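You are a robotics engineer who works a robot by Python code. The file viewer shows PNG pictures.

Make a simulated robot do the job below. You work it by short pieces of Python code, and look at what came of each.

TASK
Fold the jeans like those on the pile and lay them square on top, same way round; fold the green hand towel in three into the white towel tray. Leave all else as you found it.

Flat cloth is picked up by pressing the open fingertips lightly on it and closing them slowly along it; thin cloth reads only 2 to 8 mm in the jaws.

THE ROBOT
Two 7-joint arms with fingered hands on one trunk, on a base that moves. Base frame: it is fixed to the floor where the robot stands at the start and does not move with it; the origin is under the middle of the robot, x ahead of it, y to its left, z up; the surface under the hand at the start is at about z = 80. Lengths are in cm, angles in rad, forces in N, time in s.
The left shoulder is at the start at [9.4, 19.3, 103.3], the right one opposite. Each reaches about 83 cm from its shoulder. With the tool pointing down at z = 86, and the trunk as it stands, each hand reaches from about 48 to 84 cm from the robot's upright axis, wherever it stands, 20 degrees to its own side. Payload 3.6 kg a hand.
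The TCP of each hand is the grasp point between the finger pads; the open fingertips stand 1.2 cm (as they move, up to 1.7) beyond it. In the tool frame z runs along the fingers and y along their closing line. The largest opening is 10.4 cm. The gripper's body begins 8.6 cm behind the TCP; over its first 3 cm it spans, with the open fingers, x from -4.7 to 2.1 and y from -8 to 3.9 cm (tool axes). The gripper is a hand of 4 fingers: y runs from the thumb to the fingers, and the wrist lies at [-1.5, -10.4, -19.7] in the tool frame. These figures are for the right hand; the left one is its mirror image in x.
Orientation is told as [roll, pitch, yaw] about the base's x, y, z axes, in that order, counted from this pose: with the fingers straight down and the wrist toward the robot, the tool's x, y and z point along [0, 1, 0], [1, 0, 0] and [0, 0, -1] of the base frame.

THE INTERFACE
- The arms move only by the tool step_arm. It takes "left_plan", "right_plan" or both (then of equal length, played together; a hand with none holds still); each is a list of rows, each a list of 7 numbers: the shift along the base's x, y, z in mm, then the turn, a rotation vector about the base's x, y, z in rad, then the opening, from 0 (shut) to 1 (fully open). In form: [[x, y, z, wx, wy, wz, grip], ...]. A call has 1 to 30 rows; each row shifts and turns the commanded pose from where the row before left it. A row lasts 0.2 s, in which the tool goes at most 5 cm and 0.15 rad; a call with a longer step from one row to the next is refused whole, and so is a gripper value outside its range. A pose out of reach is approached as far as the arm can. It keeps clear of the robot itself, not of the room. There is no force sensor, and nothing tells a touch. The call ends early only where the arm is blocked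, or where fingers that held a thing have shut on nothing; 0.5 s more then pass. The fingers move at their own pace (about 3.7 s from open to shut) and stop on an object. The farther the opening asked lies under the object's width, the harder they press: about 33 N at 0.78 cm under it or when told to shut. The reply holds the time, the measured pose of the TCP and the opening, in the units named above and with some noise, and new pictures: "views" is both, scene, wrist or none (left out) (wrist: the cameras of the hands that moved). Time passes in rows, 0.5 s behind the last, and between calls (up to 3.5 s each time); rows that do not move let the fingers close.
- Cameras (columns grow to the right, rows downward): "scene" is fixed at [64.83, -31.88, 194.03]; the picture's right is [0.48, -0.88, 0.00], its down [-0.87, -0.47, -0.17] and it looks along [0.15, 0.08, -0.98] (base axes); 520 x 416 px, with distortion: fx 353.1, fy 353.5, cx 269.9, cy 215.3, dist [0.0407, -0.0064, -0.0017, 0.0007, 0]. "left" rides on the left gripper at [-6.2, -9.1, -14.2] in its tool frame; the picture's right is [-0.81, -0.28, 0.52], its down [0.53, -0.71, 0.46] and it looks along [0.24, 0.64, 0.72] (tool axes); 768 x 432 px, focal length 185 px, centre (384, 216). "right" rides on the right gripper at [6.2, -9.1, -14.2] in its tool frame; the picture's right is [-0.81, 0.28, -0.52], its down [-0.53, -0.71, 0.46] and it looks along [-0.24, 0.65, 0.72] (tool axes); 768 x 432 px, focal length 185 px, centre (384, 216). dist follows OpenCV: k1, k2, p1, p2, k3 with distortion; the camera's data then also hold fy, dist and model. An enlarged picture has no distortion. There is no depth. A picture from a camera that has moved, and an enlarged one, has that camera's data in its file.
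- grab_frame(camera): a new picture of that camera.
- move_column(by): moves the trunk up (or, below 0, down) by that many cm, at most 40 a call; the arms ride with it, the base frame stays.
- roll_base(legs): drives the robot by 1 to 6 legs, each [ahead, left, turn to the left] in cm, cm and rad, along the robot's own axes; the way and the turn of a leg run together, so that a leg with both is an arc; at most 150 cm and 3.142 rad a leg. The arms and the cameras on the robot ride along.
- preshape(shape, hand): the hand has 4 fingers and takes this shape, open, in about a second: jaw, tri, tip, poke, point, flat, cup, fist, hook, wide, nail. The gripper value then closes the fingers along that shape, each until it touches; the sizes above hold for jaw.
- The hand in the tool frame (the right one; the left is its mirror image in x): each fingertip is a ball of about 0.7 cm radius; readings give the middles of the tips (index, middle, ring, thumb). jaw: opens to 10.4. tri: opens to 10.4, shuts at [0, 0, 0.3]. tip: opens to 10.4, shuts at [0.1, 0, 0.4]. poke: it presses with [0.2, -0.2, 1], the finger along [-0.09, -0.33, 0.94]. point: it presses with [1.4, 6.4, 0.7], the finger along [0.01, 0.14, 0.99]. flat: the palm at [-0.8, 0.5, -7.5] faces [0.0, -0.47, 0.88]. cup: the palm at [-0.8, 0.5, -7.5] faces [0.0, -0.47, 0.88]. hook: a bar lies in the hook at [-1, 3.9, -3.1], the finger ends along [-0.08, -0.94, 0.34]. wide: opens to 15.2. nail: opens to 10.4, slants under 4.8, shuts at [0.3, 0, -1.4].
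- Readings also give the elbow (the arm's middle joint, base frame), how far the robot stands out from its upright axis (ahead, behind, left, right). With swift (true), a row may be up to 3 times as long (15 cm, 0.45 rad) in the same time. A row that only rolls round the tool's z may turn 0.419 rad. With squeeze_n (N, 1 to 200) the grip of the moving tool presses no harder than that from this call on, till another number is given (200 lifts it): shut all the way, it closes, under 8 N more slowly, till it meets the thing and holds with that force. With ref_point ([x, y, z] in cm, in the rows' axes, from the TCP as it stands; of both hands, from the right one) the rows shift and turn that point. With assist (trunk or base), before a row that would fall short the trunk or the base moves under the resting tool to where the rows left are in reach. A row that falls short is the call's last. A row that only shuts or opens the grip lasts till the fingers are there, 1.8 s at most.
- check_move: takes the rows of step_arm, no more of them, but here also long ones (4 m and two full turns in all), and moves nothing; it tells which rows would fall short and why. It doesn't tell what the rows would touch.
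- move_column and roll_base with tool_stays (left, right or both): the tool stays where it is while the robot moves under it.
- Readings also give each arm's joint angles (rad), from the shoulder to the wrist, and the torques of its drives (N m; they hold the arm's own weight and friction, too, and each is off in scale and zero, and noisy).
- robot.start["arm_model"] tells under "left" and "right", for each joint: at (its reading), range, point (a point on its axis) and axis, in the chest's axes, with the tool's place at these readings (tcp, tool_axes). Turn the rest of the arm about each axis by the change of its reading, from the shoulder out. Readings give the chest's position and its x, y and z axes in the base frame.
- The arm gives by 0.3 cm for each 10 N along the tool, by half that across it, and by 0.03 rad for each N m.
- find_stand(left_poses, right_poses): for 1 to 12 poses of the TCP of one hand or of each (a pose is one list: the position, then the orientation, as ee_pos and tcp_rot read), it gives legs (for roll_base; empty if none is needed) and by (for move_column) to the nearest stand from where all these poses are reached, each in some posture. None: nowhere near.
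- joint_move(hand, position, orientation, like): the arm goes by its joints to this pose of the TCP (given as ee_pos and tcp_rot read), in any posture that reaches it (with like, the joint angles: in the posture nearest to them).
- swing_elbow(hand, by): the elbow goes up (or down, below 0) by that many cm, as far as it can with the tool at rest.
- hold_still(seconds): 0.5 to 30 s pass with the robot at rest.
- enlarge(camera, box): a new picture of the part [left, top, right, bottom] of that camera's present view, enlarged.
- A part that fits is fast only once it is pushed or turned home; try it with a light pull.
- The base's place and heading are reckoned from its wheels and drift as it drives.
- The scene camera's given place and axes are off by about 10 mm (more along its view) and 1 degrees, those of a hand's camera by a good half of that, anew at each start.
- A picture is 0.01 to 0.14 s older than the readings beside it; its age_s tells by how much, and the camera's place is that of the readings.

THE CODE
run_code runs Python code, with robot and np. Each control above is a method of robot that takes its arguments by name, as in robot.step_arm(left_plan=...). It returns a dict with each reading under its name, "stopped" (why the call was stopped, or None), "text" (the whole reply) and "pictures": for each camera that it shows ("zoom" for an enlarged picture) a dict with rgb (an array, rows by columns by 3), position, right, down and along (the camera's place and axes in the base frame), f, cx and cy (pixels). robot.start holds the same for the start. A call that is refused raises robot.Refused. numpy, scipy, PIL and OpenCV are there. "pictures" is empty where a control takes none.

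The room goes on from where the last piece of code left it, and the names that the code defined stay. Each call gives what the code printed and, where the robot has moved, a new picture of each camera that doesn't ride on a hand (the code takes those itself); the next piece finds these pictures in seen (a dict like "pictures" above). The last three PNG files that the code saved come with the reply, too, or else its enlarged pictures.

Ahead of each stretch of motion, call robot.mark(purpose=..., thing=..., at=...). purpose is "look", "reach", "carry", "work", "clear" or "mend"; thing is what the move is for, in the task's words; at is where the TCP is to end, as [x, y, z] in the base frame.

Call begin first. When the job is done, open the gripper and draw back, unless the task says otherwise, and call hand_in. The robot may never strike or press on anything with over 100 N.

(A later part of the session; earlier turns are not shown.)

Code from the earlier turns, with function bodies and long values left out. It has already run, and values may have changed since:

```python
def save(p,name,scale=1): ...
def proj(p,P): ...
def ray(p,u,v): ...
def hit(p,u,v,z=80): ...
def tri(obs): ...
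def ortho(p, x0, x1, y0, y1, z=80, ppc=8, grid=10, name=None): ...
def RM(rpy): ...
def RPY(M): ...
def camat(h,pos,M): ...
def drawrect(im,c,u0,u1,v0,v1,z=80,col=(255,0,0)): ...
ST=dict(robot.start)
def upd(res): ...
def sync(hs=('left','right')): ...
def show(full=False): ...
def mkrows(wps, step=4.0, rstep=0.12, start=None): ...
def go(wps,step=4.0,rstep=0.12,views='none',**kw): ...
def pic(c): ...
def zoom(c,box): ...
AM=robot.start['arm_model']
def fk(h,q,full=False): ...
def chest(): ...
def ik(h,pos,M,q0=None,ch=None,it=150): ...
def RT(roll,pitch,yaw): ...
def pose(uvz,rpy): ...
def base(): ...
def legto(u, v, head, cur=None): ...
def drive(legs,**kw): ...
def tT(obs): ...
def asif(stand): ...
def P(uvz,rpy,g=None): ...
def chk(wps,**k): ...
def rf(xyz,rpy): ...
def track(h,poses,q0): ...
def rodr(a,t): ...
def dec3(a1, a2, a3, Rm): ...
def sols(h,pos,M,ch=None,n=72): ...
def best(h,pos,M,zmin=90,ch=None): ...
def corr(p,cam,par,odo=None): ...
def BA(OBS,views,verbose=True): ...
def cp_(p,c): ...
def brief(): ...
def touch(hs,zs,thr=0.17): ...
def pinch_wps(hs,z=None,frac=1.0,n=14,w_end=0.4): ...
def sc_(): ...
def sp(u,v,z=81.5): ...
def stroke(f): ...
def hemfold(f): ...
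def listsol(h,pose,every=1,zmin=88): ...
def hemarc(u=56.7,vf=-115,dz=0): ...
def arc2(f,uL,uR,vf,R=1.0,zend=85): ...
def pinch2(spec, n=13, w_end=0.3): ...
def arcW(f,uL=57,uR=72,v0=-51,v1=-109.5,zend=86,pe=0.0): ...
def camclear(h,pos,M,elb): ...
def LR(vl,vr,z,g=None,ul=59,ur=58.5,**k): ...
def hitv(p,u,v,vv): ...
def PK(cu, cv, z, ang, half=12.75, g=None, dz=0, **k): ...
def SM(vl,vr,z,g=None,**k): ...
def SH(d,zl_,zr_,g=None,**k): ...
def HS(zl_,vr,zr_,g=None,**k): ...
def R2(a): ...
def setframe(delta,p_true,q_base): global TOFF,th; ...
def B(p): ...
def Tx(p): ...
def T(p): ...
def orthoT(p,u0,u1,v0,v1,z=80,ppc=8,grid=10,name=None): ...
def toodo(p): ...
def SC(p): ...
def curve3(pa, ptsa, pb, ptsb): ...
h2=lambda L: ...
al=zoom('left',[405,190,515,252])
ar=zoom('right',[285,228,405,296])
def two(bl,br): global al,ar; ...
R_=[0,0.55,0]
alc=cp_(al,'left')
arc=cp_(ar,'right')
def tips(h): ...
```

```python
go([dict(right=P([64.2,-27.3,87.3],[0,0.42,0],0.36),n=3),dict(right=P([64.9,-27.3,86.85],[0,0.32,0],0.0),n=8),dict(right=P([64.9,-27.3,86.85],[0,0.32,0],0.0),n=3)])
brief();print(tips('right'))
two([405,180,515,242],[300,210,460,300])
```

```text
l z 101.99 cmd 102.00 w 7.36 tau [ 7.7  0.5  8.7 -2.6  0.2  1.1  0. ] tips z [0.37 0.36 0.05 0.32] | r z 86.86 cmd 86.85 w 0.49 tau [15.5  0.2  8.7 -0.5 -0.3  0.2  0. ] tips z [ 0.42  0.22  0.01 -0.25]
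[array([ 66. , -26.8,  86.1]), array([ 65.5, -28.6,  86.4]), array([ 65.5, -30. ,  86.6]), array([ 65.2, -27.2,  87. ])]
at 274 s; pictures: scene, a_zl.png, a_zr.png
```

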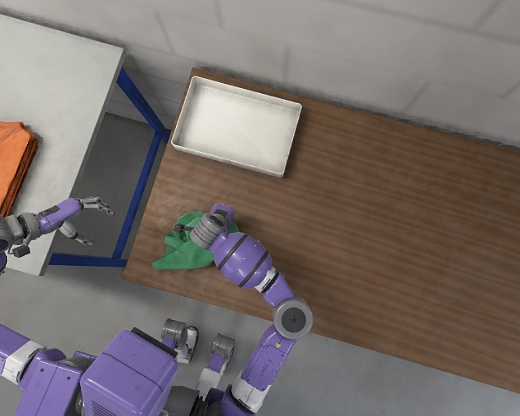

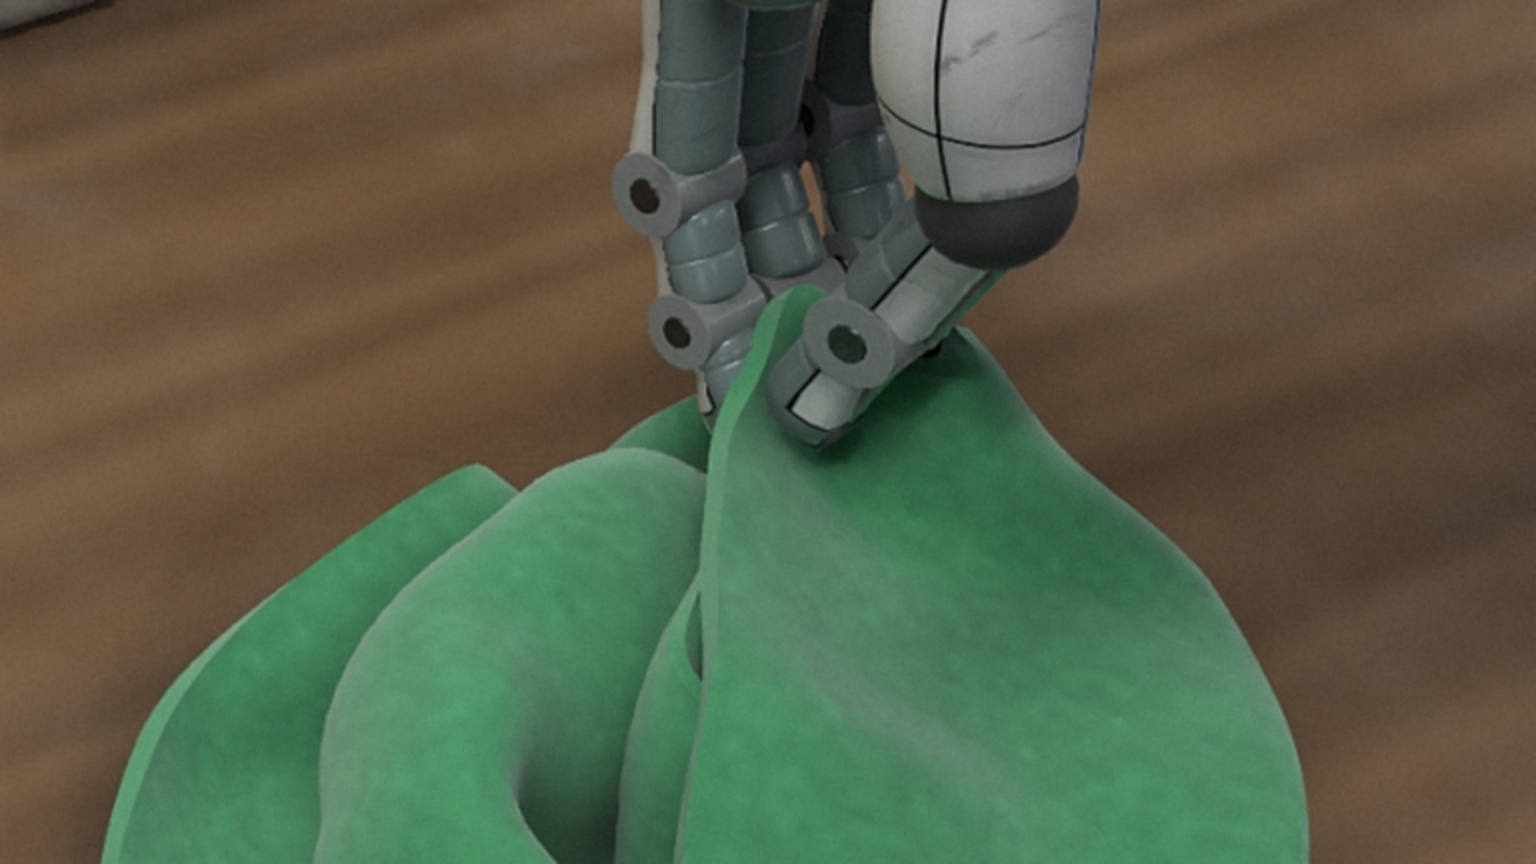

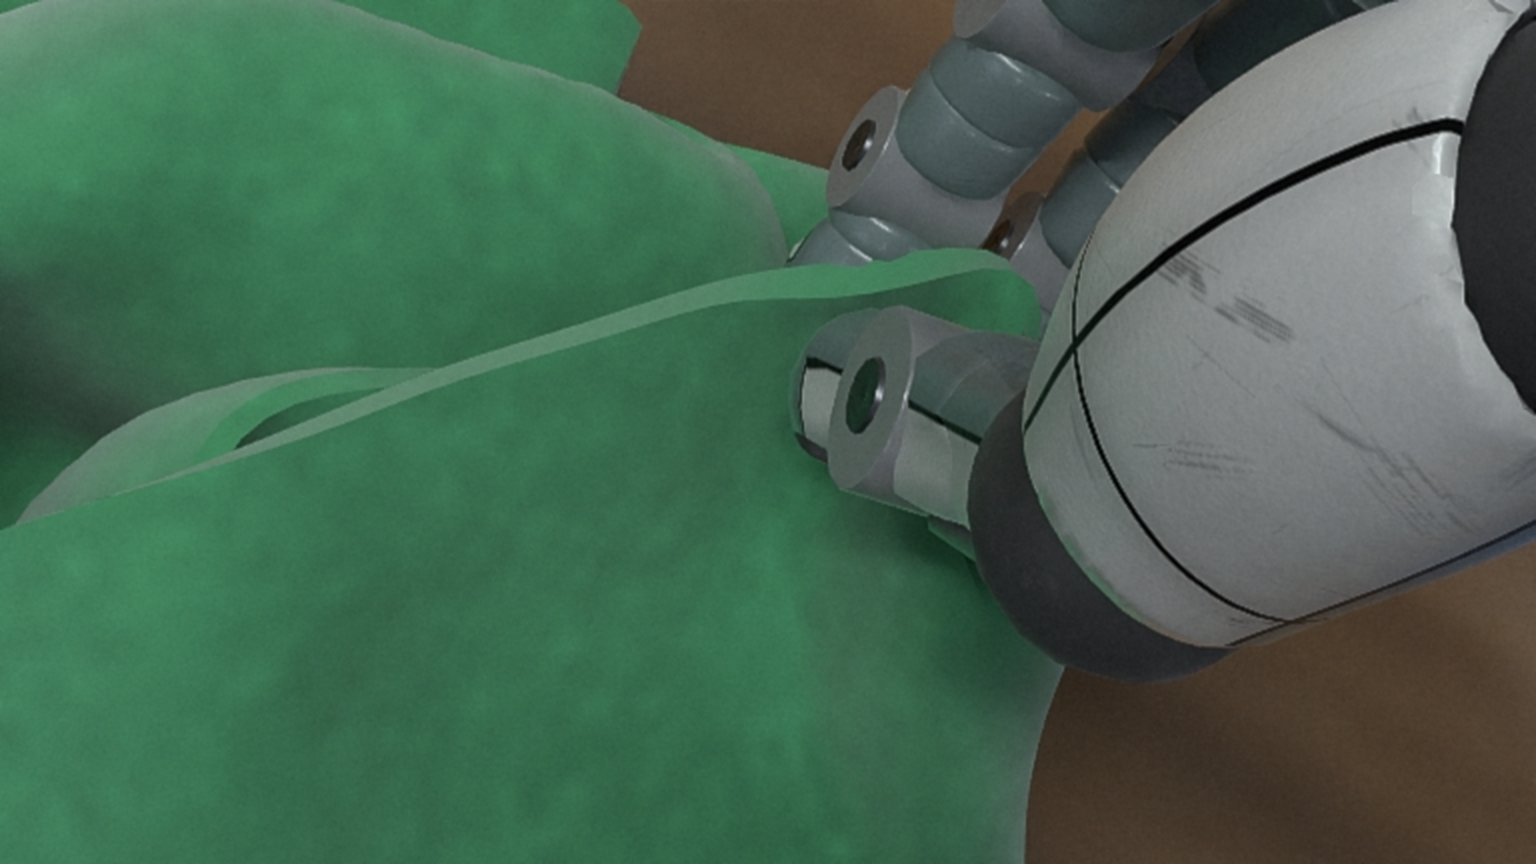

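```python
wp=[dict(right=P([63,-28,97],[0.1,0.05,0],0.0),step=2.5),dict(right=P([58,-33,124],[0.4,-0.5,0],0.0),step=3)]
c=chk(wp)
if 'every row' in c['text']:
    robot.mark(purpose='work',thing='green hand towel (lift by a corner)',at=list(map(float,B([58,-33,124]))))
    go(wp);show(True)
    pl=pic('left');pr=pic('right');save(pl,'a_l.png',2);save(pr,'a_r.png',2)
```

```text
every row is in reach
left T [ 55.1  -0.1 102. ] pos [50.01, 13.28, 101.95] rot [-0.595, 0.002, 0.045] w 7.36 err [ 0.14 -0.02 -0.05] elb [ 23.7  24.4 104.4]
   q [2.098, 1.491, -0.977, 1.957, 2.018, -1.215, 0.536] tau [8.51, -0.31, 8.89, -3.14, 0.37, 0.96, 0.09]
right T [ 58.  -33.1 124. ] pos [61.0, -18.03, 124.03] rot [0.401, -0.501, 0.25] w 0.32 err [ 0.07 -0.09  0.03] elb [ 38.6 -64.4 116. ]
   q [2.676, 0.737, -0.97, 1.944, 1.293, -1.531, 1.257] tau [9.64, -1.63, 6.12, -3.68, -0.99, 0.74, 0.13]
base [11.29, -23.17, 0.233] [  8.6 -25.8] trunk [-26.1, 27.5] chest [ 16.3 -25.7 104.4] out [54.0, 29.0, 57.0, 46.0] stopped None t 277.3
at 278 s; pictures: scene, a_l.png, a_r.png
```

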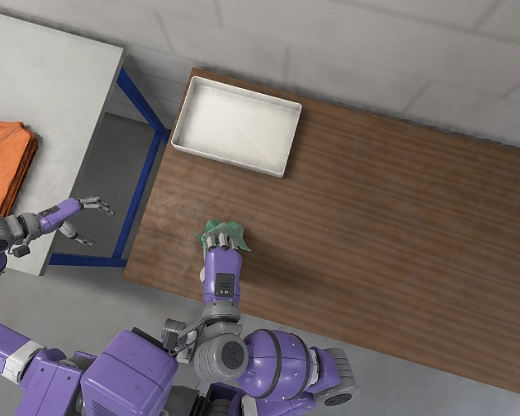

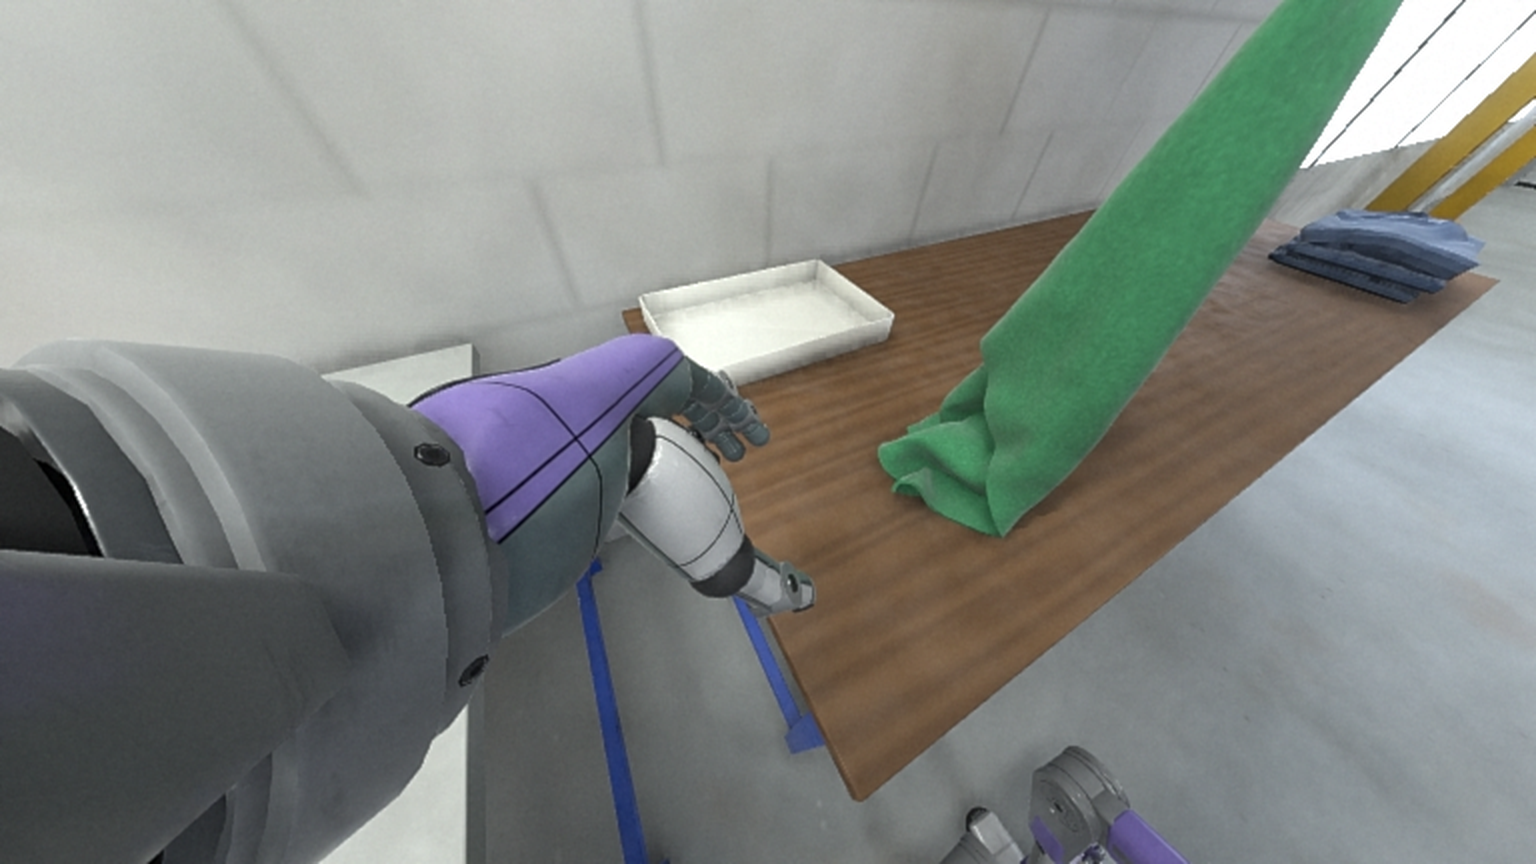

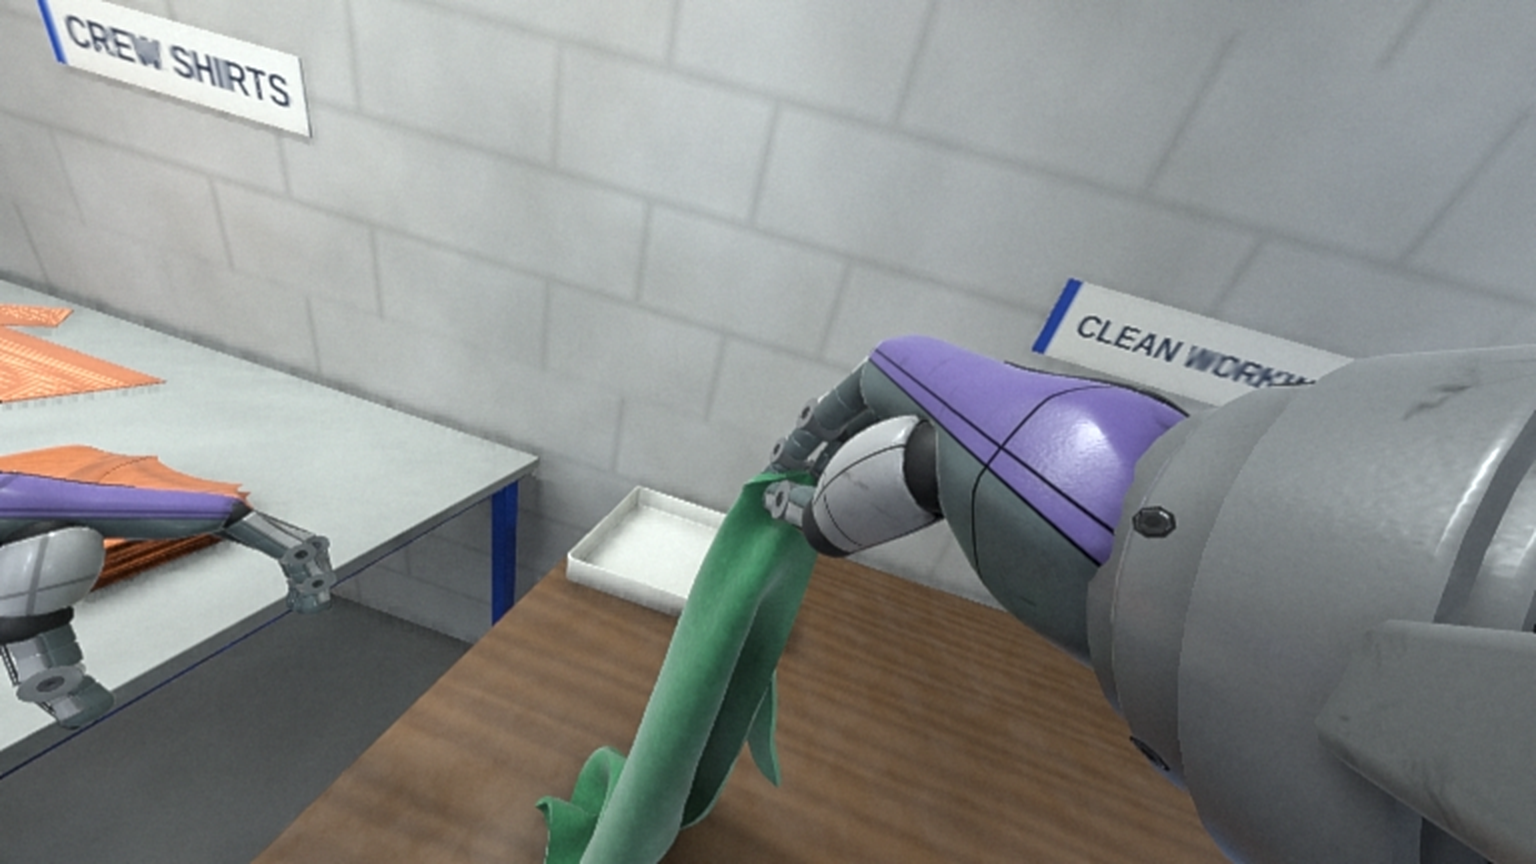

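```python
zs=zoom('scene',[185,205,265,269]);save(zs,'t_z.png',2)
two([400,130,650,280],[240,300,480,432])
```

```text
at 280 s; pictures: t_z.png, a_zl.png, a_zr.png
```

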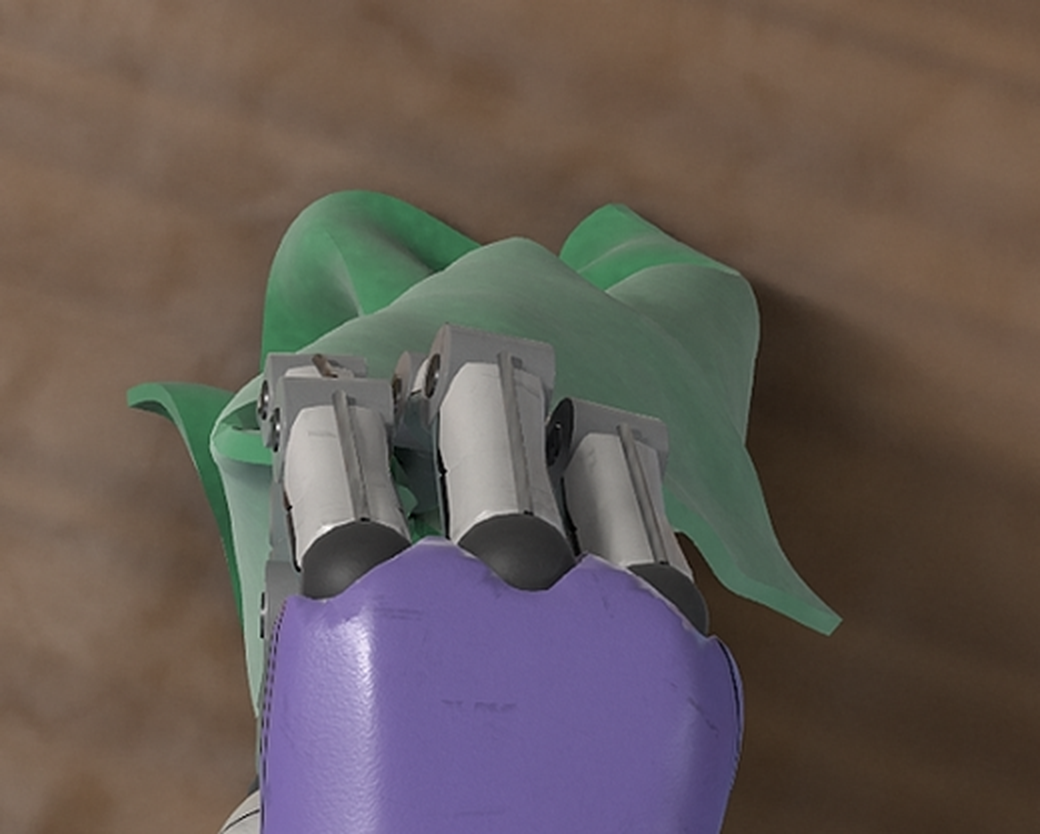

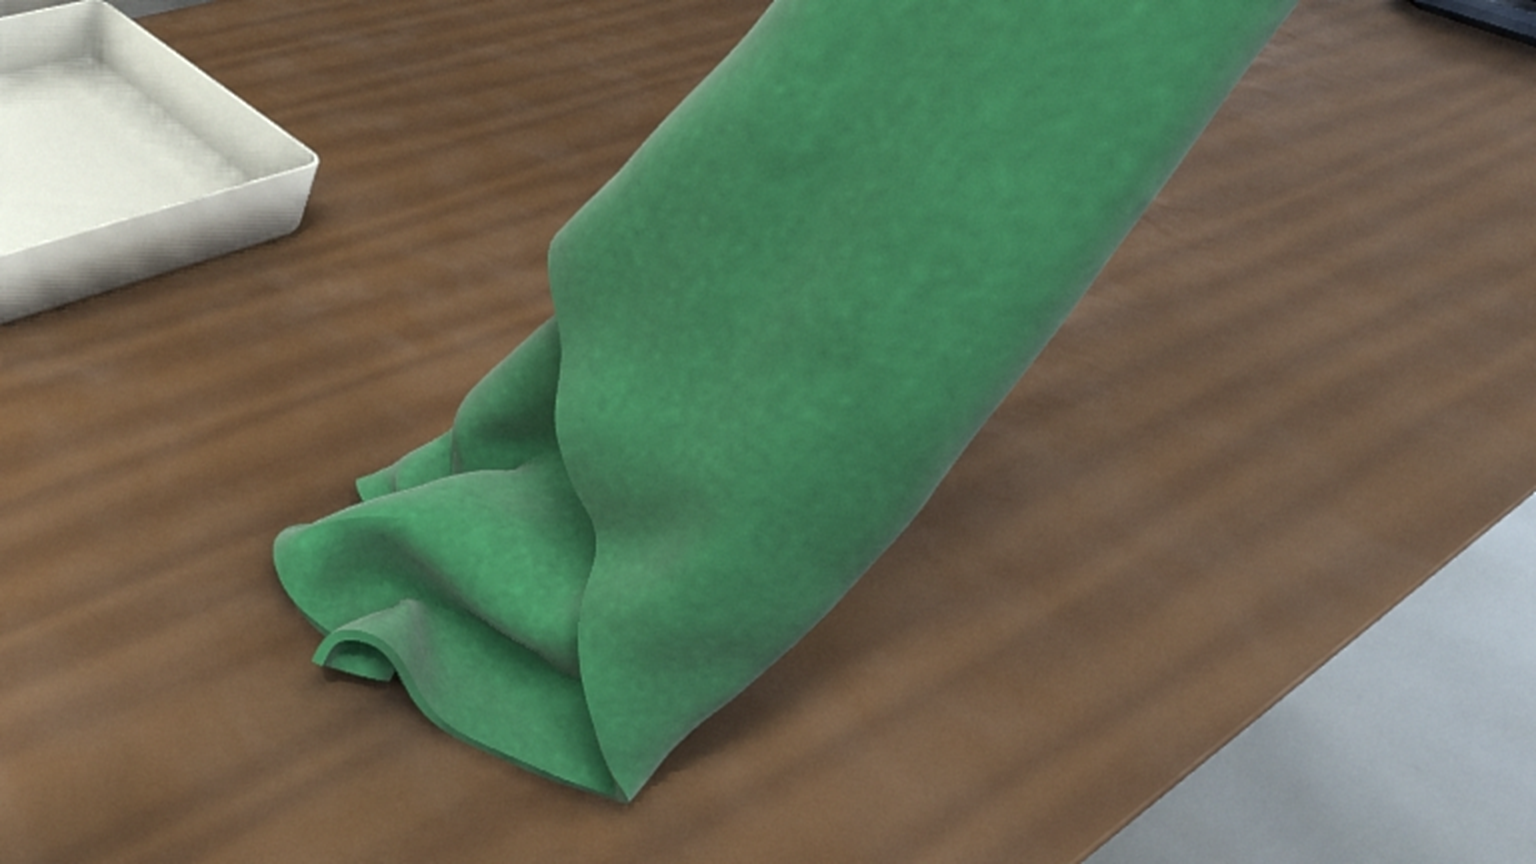

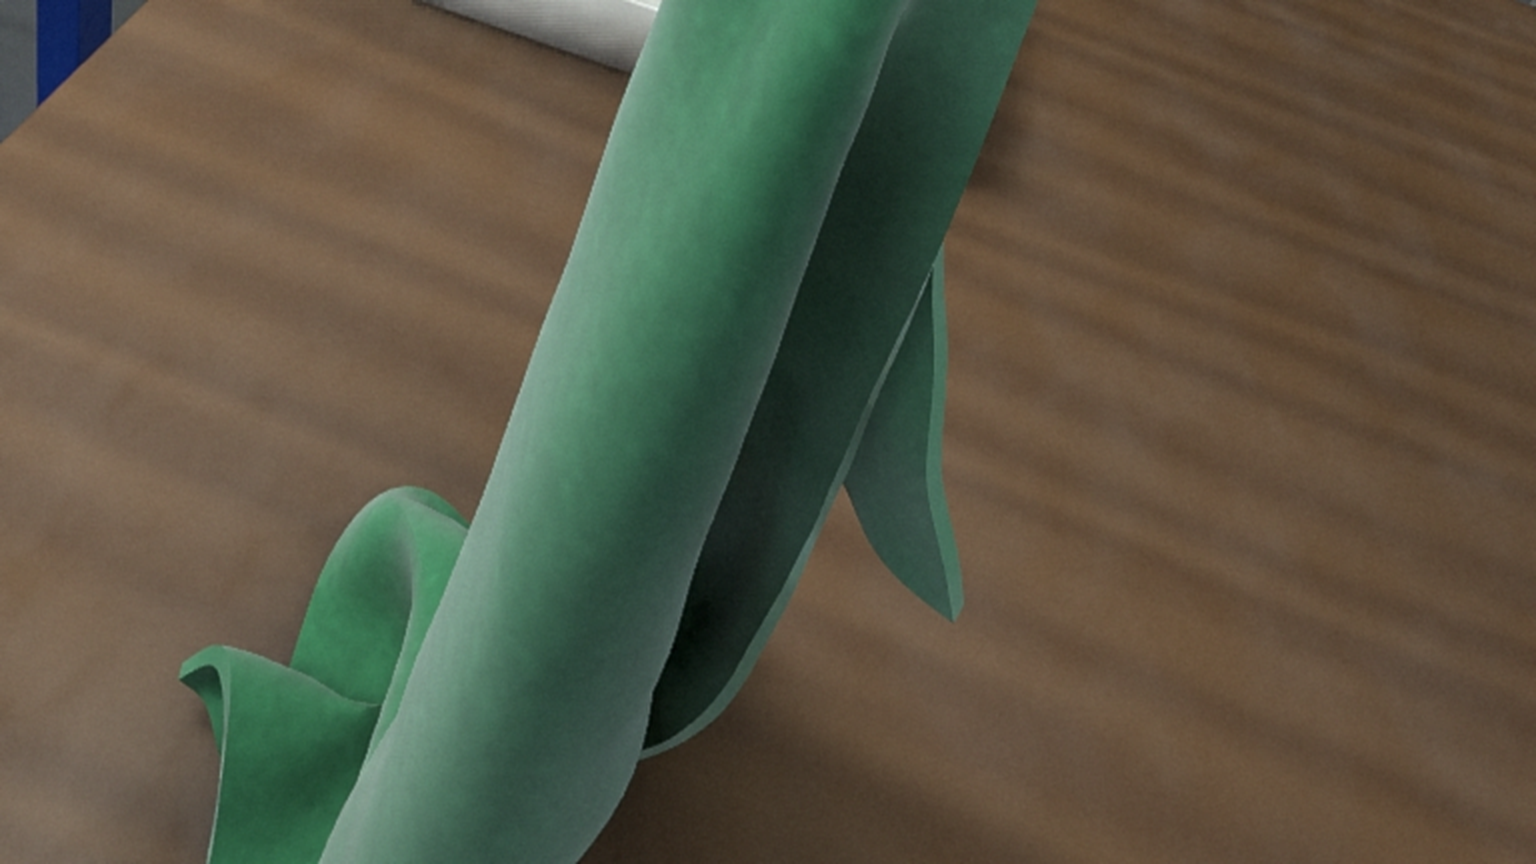

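```python
arc=cp_(ar,'right');zso=SC(zs)
print('B',tT([(zso,836/2,628/2),(arc,958/2,612/2)]))
for z in(124,138):
  for yw in(1.2,1.6,2.0,2.4,2.8):
    for rp in((0.4,-0.5),(0.0,-0.9),(0.6,-1.0)):
        print(z,yw,rp,best('right',*P([56,-33,z],[rp[0],rp[1],yw])[:2]))
print(AM['right']['range'])
```

```text
B (array([ 59. , -39.6, 101.4]), [0.16, 0.16])
124 1.2 (0.4, -0.5) +1: m0.18 q[ 2.74  0.74 -1.36  1.28 -0.46  1.31  2.83] ez116 | -1: m0.52 q[ 2.45  0.62 -0.82  1.28  2.3  -1.47 -0.1 ] ez112
124 1.2 (0.0, -0.9) +1: m0.37 q[0.31 2.2  0.78 1.83 0.38 0.58 1.91] ez122 | -1: m0.69 q[ 2.21  0.9  -0.68  1.83  2.06 -0.89 -0.12] ez106
124 1.2 (0.6, -1.0) +1: m0.56 q[ 2.41  0.86 -1.21  1.46 -0.05  1.04  2.41] ez109 | -1: m0.64 q[ 1.95  0.44 -0.24  1.46  2.22 -1.32 -0.17] ez99
124 1.6 (0.4, -0.5) +1: m0.25 q[ 2.7   0.47 -1.36  0.82 -0.27  1.75  2.54] ez118 | -1: m0.21 q[ 2.6   0.43 -1.07  0.82  2.65 -1.79 -0.5 ] ez116
124 1.6 (0.0, -0.9) +1: m0.57 q[ 2.4   0.83 -1.02  1.47 -0.4   1.1   2.4 ] ez109 | -1: m0.64 q[ 2.09  0.52 -0.35  1.47  2.18 -1.37 -0.39] ez103
124 1.6 (0.6, -1.0) +1: m0.45 q[ 2.39  0.54 -1.15  1.    0.01  1.55  2.41] ez110 | -1: m0.33 q[ 2.13  0.28 -0.34  1.    2.48 -1.68 -0.37] ez104
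124 2.0 (0.4, -0.5) +1: none | -1: none
124 2.0 (0.0, -0.9) +1: m0.44 q[ 2.5   0.58 -1.19  1.02 -0.1   1.57  2.16] ez112 | -1: m0.33 q[ 2.25  0.39 -0.53  1.02  2.52 -1.68 -0.7 ] ez107
124 2.0 (0.6, -1.0) +1: none | -1: none
124 2.4 (0.4, -0.5) +1: none | -1: none
124 2.4 (0.0, -0.9) +1: none | -1: none
124 2.4 (0.6, -1.0) +1: none | -1: none
124 2.8 (0.4, -0.5) +1: none | -1: none
124 2.8 (0.0, -0.9) +1: none | -1: none
124 2.8 (0.6, -1.0) +1: none | -1: none
138 1.2 (0.4, -0.5) +1: none | -1: none
138 1.2 (0.0, -0.9) +1: m0.11 q[0.35 2.46 0.85 1.32 0.34 0.87 2.23] ez127 | -1: m0.51 q[ 2.46  0.35 -0.2   1.32  1.61 -1.49 -0.01] ez113
138 1.2 (0.6, -1.0) +1: m0.30 q[ 2.67  0.58 -1.1   0.96 -0.21  1.24  2.69] ez117 | -1: m0.54 q[ 2.43  0.32 -0.28  0.96  2.17 -1.45 -0.13] ez113
138 1.6 (0.4, -0.5) +1: none | -1: none
138 1.6 (0.0, -0.9) +1: m0.33 q[ 2.62  0.42 -0.61  0.86 -0.83  1.48  2.67] ez117 | -1: m0.40 q[ 2.56  0.29 -0.26  0.86  2.   -1.61 -0.39] ez116
138 1.6 (0.6, -1.0) +1: none | -1: none
138 2.0 (0.4, -0.5) +1: none | -1: none
138 2.0 (0.0, -0.9) +1: none | -1: none
138 2.0 (0.6, -1.0) +1: none | -1: none
138 2.4 (0.4, -0.5) +1: none | -1: none
138 2.4 (0.0, -0.9) +1: none | -1: none
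138 2.4 (0.6, -1.0) +1: none | -1: none
138 2.8 (0.4, -0.5) +1: none | -1: none
138 2.8 (0.0, -0.9) +1: none | -1: none
138 2.8 (0.6, -1.0) +1: none | -1: none
[[-1.15192, 2.96706], [-0.40143, 2.56563], [-2.56563, 2.56563], [0.03491, 2.51327], [-2.86234, 2.86234], [-2.00713, 2.00713], [-3.00197, 3.00197]]
at 280 s; pictures: none, as the robot has not moved
```

```python
wp=[dict(right=P([68,-35,120],[0.4,-0.5,0.15],0.0)),dict(right=P([75,-30,117],[0.4,-0.5,0.3],0.0)),dict(right=P([77,-21,115.5],[0.4,-0.5,0.35],0.0)),dict(right=P([72,-12,115],[0.4,-0.5,0.35],0.0)),dict(right=P([67,-9,115],[0.4,-0.5,0.3],0.0))]
wl=[dict(w) for w in wp]
# left hand makes room and turns on toward the handshake pose
LP=[([55,2,101],[-0.7,0,-0.15]),([56,4,100],[-0.8,0,-0.1]),([57,6,99],[-0.9,0,-0.05]),([58,7,98],[-1.0,0,0]),([59,7,97],[-1.0,0,0])]
for w,(p_,r_) in zip(wl,LP): w['left']=P(p_,r_,0.6)
c=chk(wl)
if 'every row' in c['text']:
    robot.mark(purpose='work',thing='green hand towel (unwrap its second corner)',at=list(map(float,B([67,-9,115]))))
    go(wl,step=3);robot.hold_still(seconds=0.5);show(True)
    pl=pic('left');pr=pic('right');save(pl,'a_l.png',2);save(pr,'a_r.png',2)
```

```text
every row is in reach
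left T [59.1  6.9 97. ] pos [52.12, 21.02, 96.98] rot [-0.995, 0.0, 0.253] w 6.43 err [ 0.1  -0.05 -0.02] elb [ 19.8  24.9 104. ]
   q [1.902, 1.634, -1.182, 1.735, 2.48, -0.874, 0.182] tau [6.43, 2.7, 9.69, -1.21, 0.6, 0.83, 0.1]
right T [ 67.1  -9.2 115. ] pos [63.82, 7.37, 114.98] rot [0.4, -0.501, 0.553] w 0.32 err [ 0.1  -0.17 -0.02] elb [ 47.5 -48.2 112.2]
   q [2.463, 0.178, -1.162, 1.543, 0.984, -1.14, 1.19] tau [14.58, 1.07, 8.58, -1.53, -0.61, 0.76, 0.0]
base [11.29, -23.17, 0.233] [  8.6 -25.8] trunk [-26.1, 27.5] chest [ 16.3 -25.7 104.3] out [62.0, 29.0, 61.0, 29.0] stopped None t 283.9
at 285 s; pictures: scene, a_l.png, a_r.png
```

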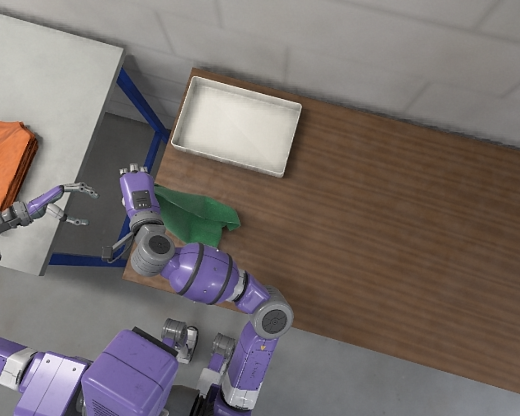

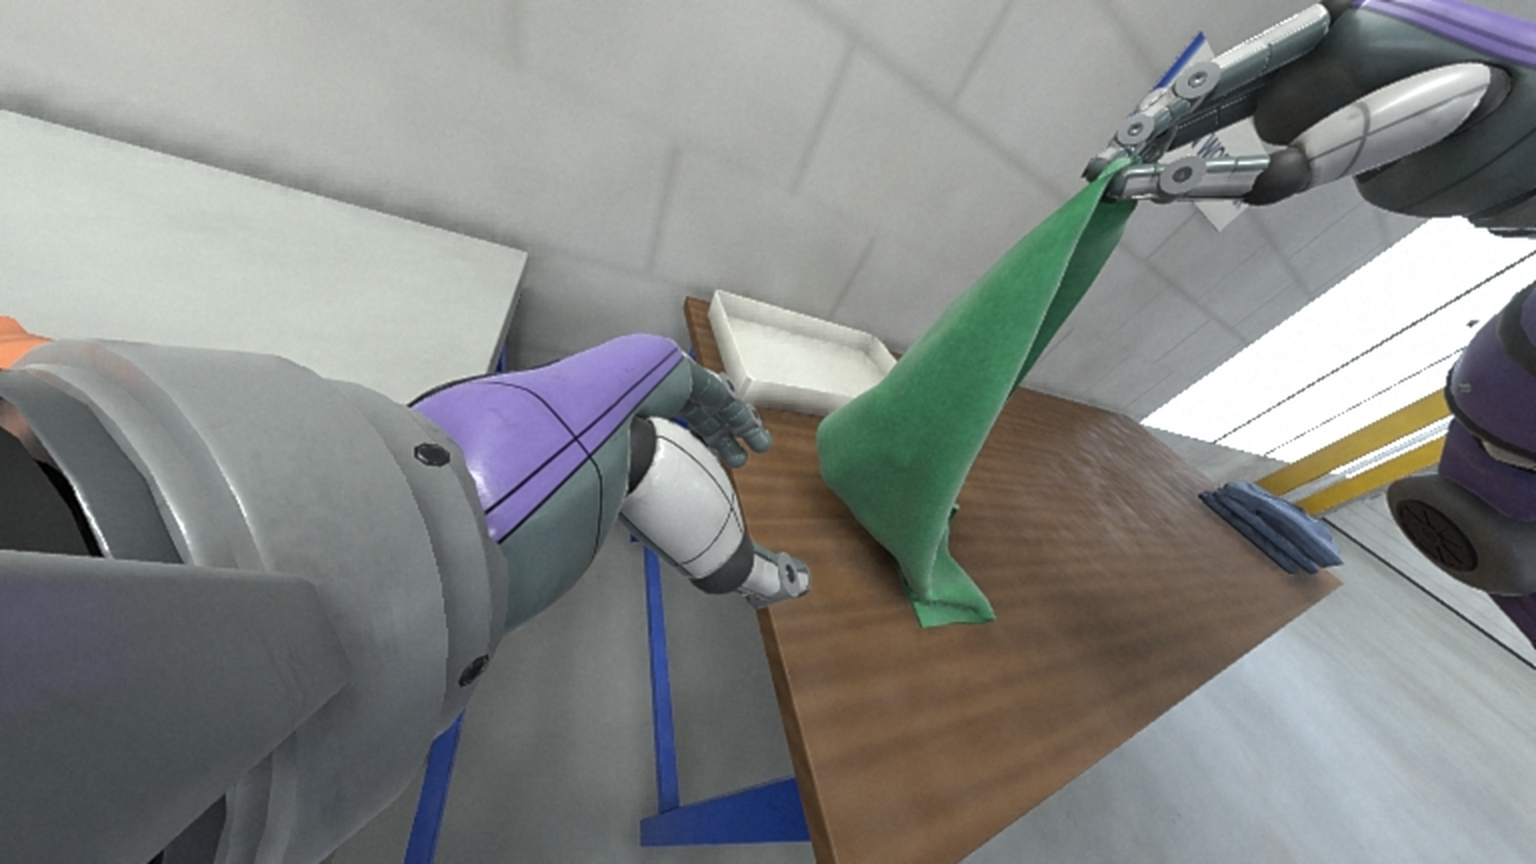

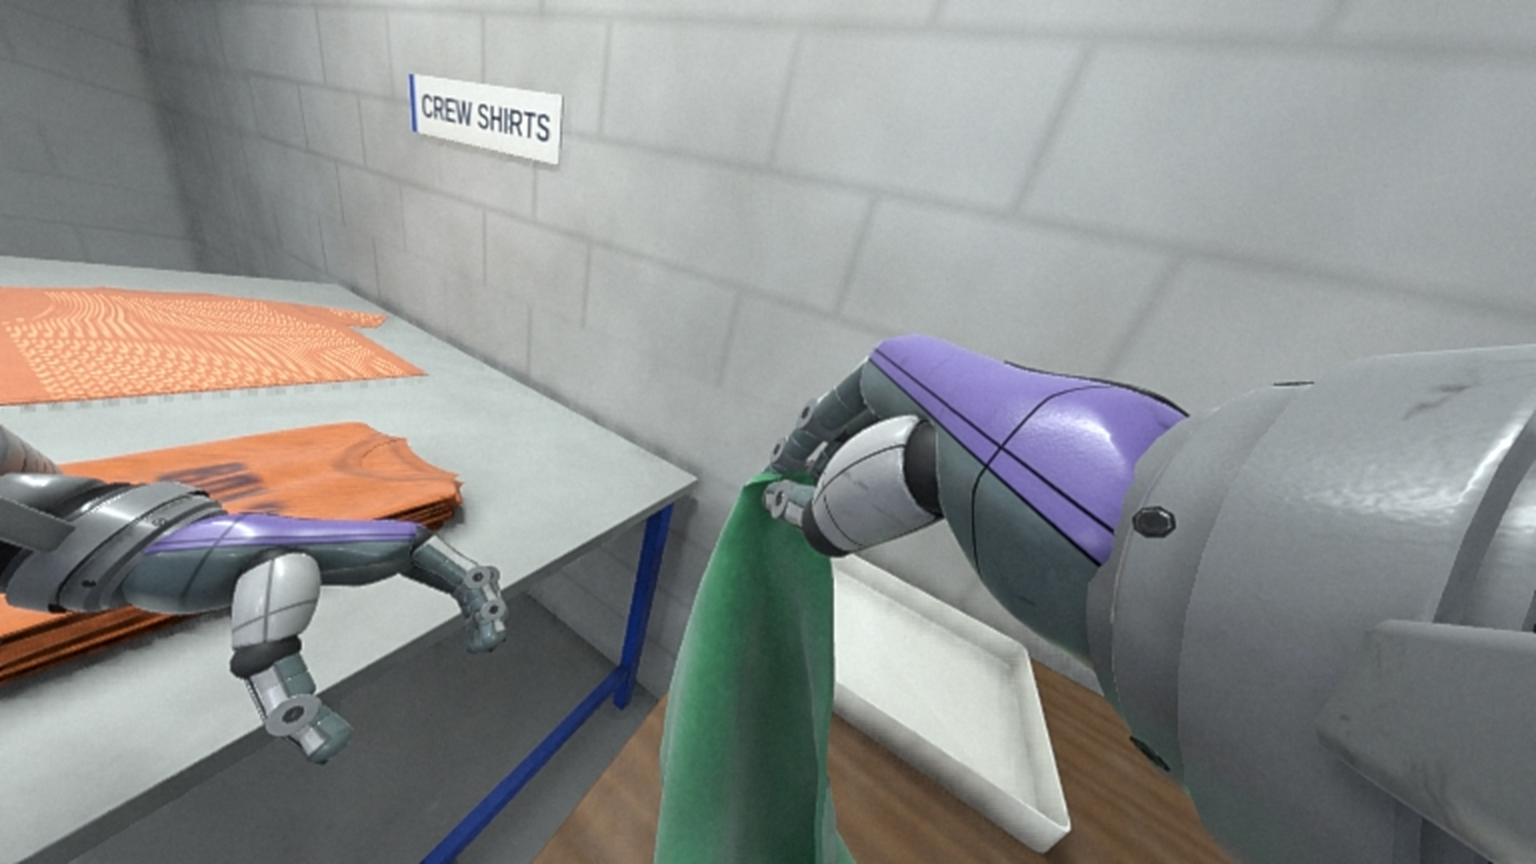

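```python
zs=zoom('scene',[130,165,250,261]);save(zs,'t_z.png',2)
two([370,150,620,330],[280,290,500,432])
```

```text
at 289 s; pictures: t_z.png, a_zl.png, a_zr.png
```

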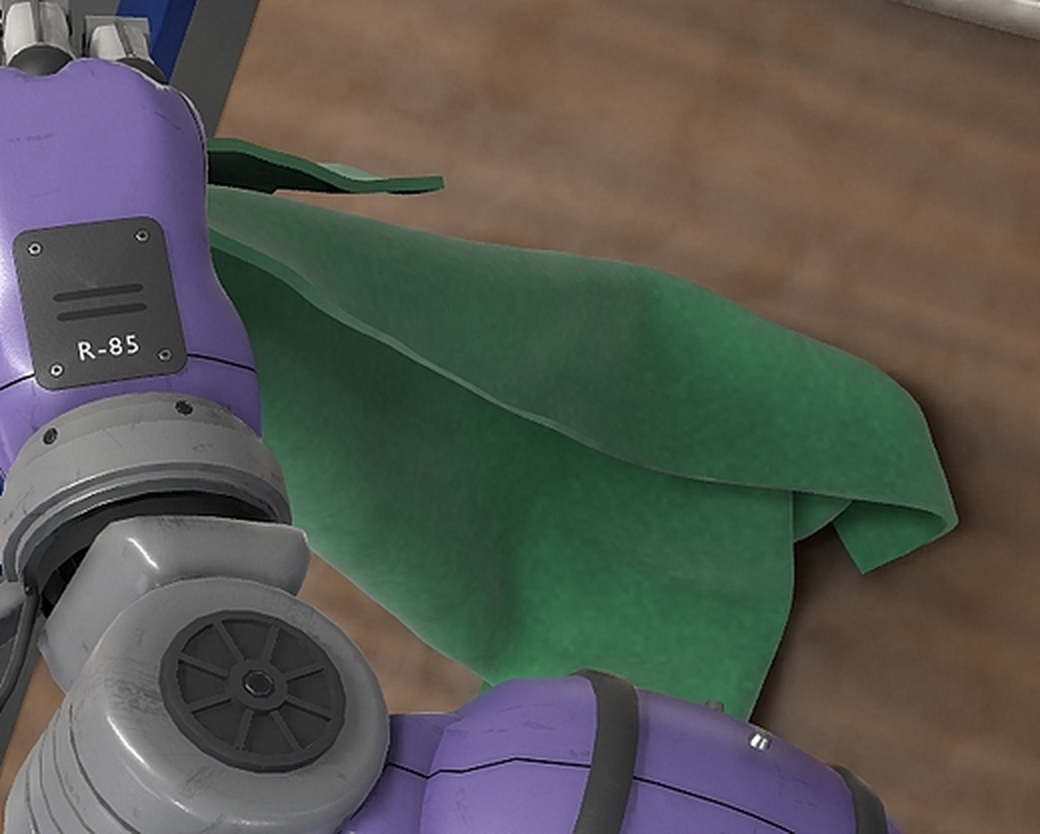

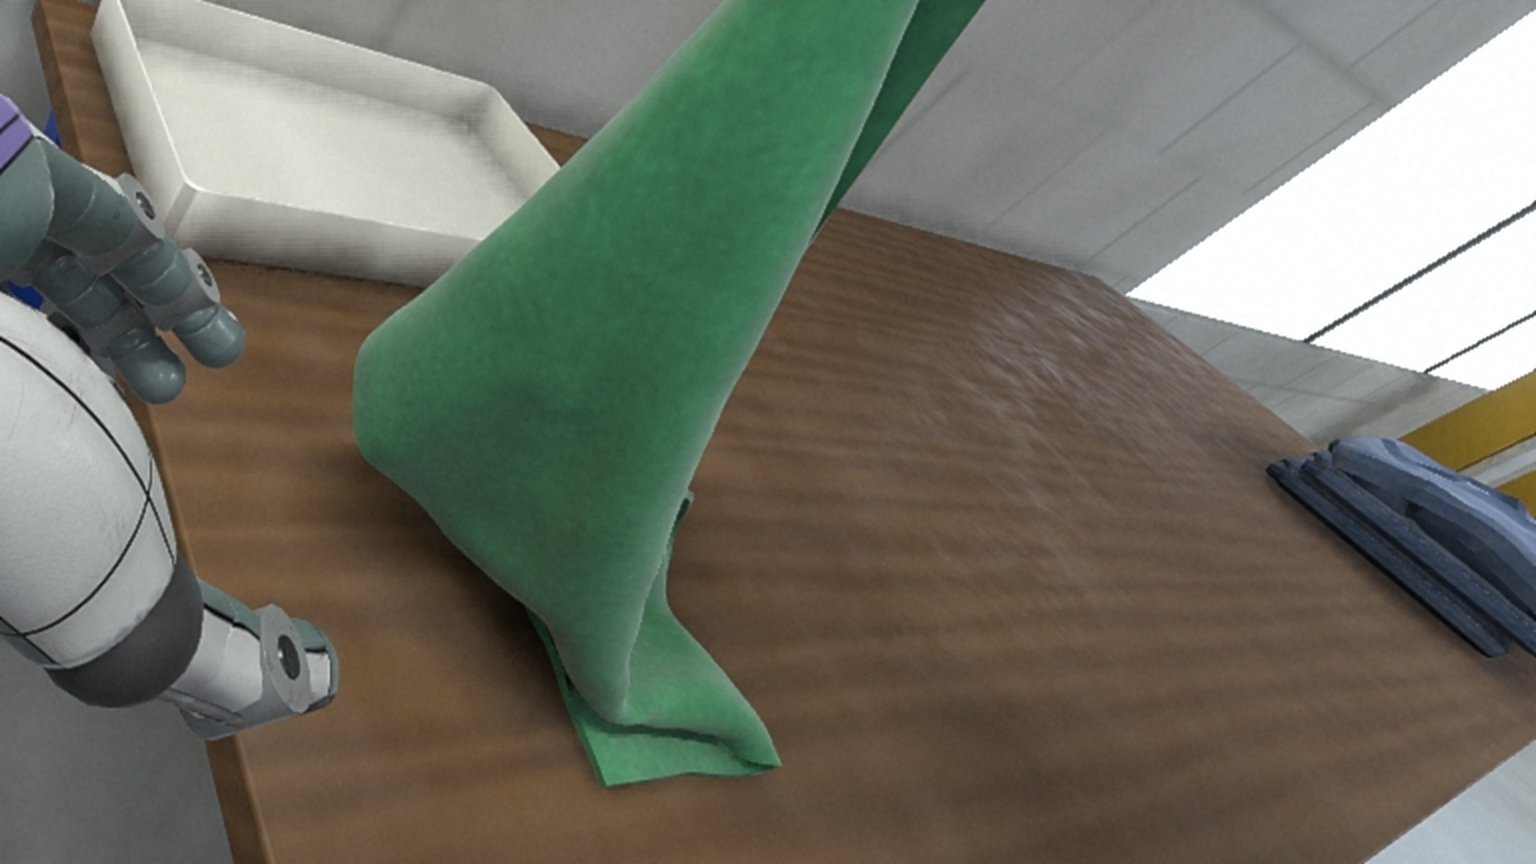

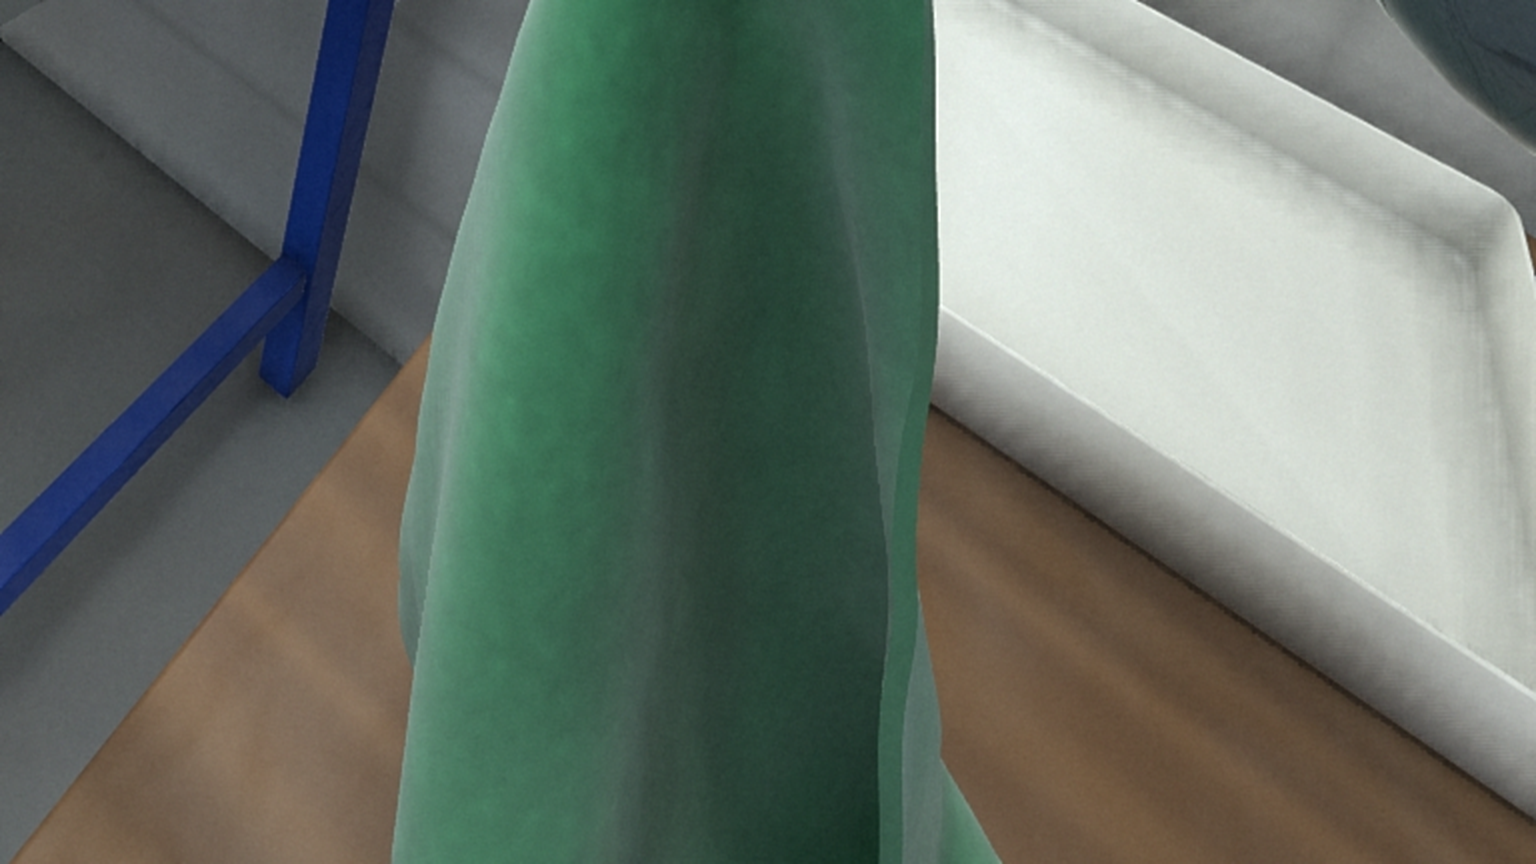

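```python
zso=SC(zs);pA=np.array(ST['right_ee_pos'])
for z in(91,92,93,94,95,96):
    X=hit(zso,440/2,183/2,z);print(T(X),round(np.linalg.norm(X-pA),1))
arcw=[([58,-10,116],[0.4,-0.5,0.75]),([50,-16,116],[0.35,-0.55,1.15]),([46,-26,116],[0.3,-0.6,1.5]),([47,-36,116],[0.25,-0.65,1.8]),([51,-43,116],[0.2,-0.7,1.95])]
for p_,r_ in arcw: print(best('right',*P(p_,r_)[:2]))
c=chk([dict(right=P(p_,r_,0.0)) for p_,r_ in arcw])
for p_,r_ in(([53,-21,93],[-0.7,0,-1.13]),([52,-29,93],[-0.8,0,-0.5]),([52,-29,93],[-0.8,0,-0.8])): print(best('left',*P(p_,r_)[:2]))
```

```text
[ 73.3 -13.8  91. ] 25.2
[ 73.1 -14.1  92. ] 24.3
[ 72.9 -14.4  93. ] 23.3
[ 72.8 -14.7  94. ] 22.4
[ 72.6 -15.   95. ] 21.5
[ 72.4 -15.3  96. ] 20.7
+1: m0.63 q[ 2.31  0.24 -0.9   1.7  -1.82  1.12 -2.37] ez108 | -1: m0.65 q[ 2.31  0.24 -0.9   1.7   1.32 -1.12  0.77] ez108
+1: m0.29 q[ 2.07  0.24 -0.54  1.86 -1.56  1.34 -2.71] ez101 | -1: m0.65 q[ 2.3   0.5  -0.9   1.86  1.85 -0.98  0.37] ez108
+1: m0.35 q[ 2.62  0.87 -1.36  1.85 -0.33  0.95  2.64] ez113 | -1: m0.66 q[ 2.05  0.55 -0.53  1.85  2.18 -1.31  0.  ] ez101
+1: m0.55 q[ 2.36  0.88 -1.08  1.59 -0.26  1.46  2.44] ez108 | -1: m0.35 q[ 2.02  0.62 -0.46  1.59  2.52 -1.63 -0.35] ez101
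+1: m0.21 q[ 2.58  0.86 -1.49  1.23 -0.02  1.8   2.12] ez112 | -1: m0.13 q[ 2.16  0.7  -0.68  1.23  2.73 -1.87 -0.66] ez104
every row is in reach
+1: m0.29 q[ 2.67  0.8  -2.09  1.75 -0.36  0.98  2.71] ez112 | -1: m0.68 q[ 1.93  0.8  -1.06  1.75  2.15 -1.33  0.04] ez98
+1: m0.30 q[ 1.62  0.72 -0.78  2.21 -1.75  1.13 -2.08] ez91 | -1: m0.30 q[ 1.62  0.72 -0.78  2.21  1.39 -1.13  1.06] ez91
+1: m0.50 q[ 1.62  0.61 -0.73  1.99 -1.47  1.27 -2.5 ] ez90 | -1: m0.53 q[ 1.62  0.61 -0.73  1.99  1.67 -1.27  0.64] ez90
at 289 s; pictures: scene
```

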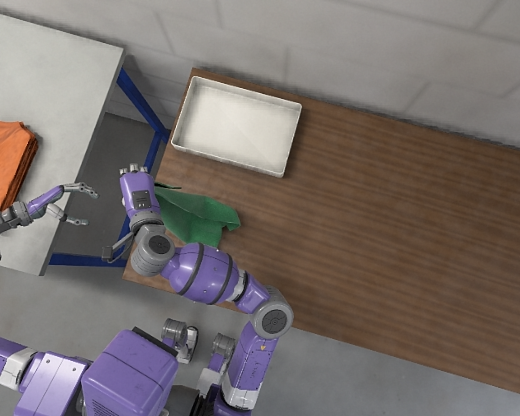

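```python
robot.mark(purpose='work',thing='green hand towel (turn its second corner to the left hand)',at=list(map(float,B([47,-36,117]))))
wl=[dict(right=P(p_[:2]+[117],r_,0.0)) for p_,r_ in arcw[:4]]
wl[2]['left']=P([59,3,98],[-0.95,0,-0.2],0.6);wl[3]['left']=P([58,-2,99],[-0.9,0,-0.4],0.6)
go(wl,step=3);robot.hold_still(seconds=0.5);show(True)
pl=pic('left');pr=pic('right');save(pl,'a_l.png',2);save(pr,'a_r.png',2)
zs=zoom('scene',[150,190,275,290]);save(zs,'t_z.png',2)
```

```text
left T [58.1 -2.1 99. ] pos [53.43, 12.02, 98.96] rot [-0.897, 0.0, -0.145] w 6.43 err [ 0.16 -0.08 -0.04] elb [ 27.5  23.5 103.2]
   q [2.058, 1.375, -1.189, 1.702, 2.389, -1.129, 0.171] tau [9.22, 1.25, 9.61, -1.48, 0.87, 0.9, 0.11]
right T [ 47.1 -36.2 117. ] pos [51.12, -23.74, 116.97] rot [0.253, -0.656, 2.049] w 0.32 err [ 0.11 -0.18 -0.03] elb [ 44.2 -61.4 101. ]
   q [2.016, 0.578, -0.4, 1.566, 2.478, -1.663, -0.304] tau [13.14, 0.89, 4.93, 1.03, 0.72, 0.81, 0.04]
base [11.3, -23.17, 0.233] [  8.6 -25.8] trunk [-26.1, 27.5] chest [ 16.3 -25.7 104.5] out [57.0, 29.0, 57.0, 43.0] stopped None t 292.3
at 295 s; pictures: scene, a_l.png, a_r.png, t_z.png
```

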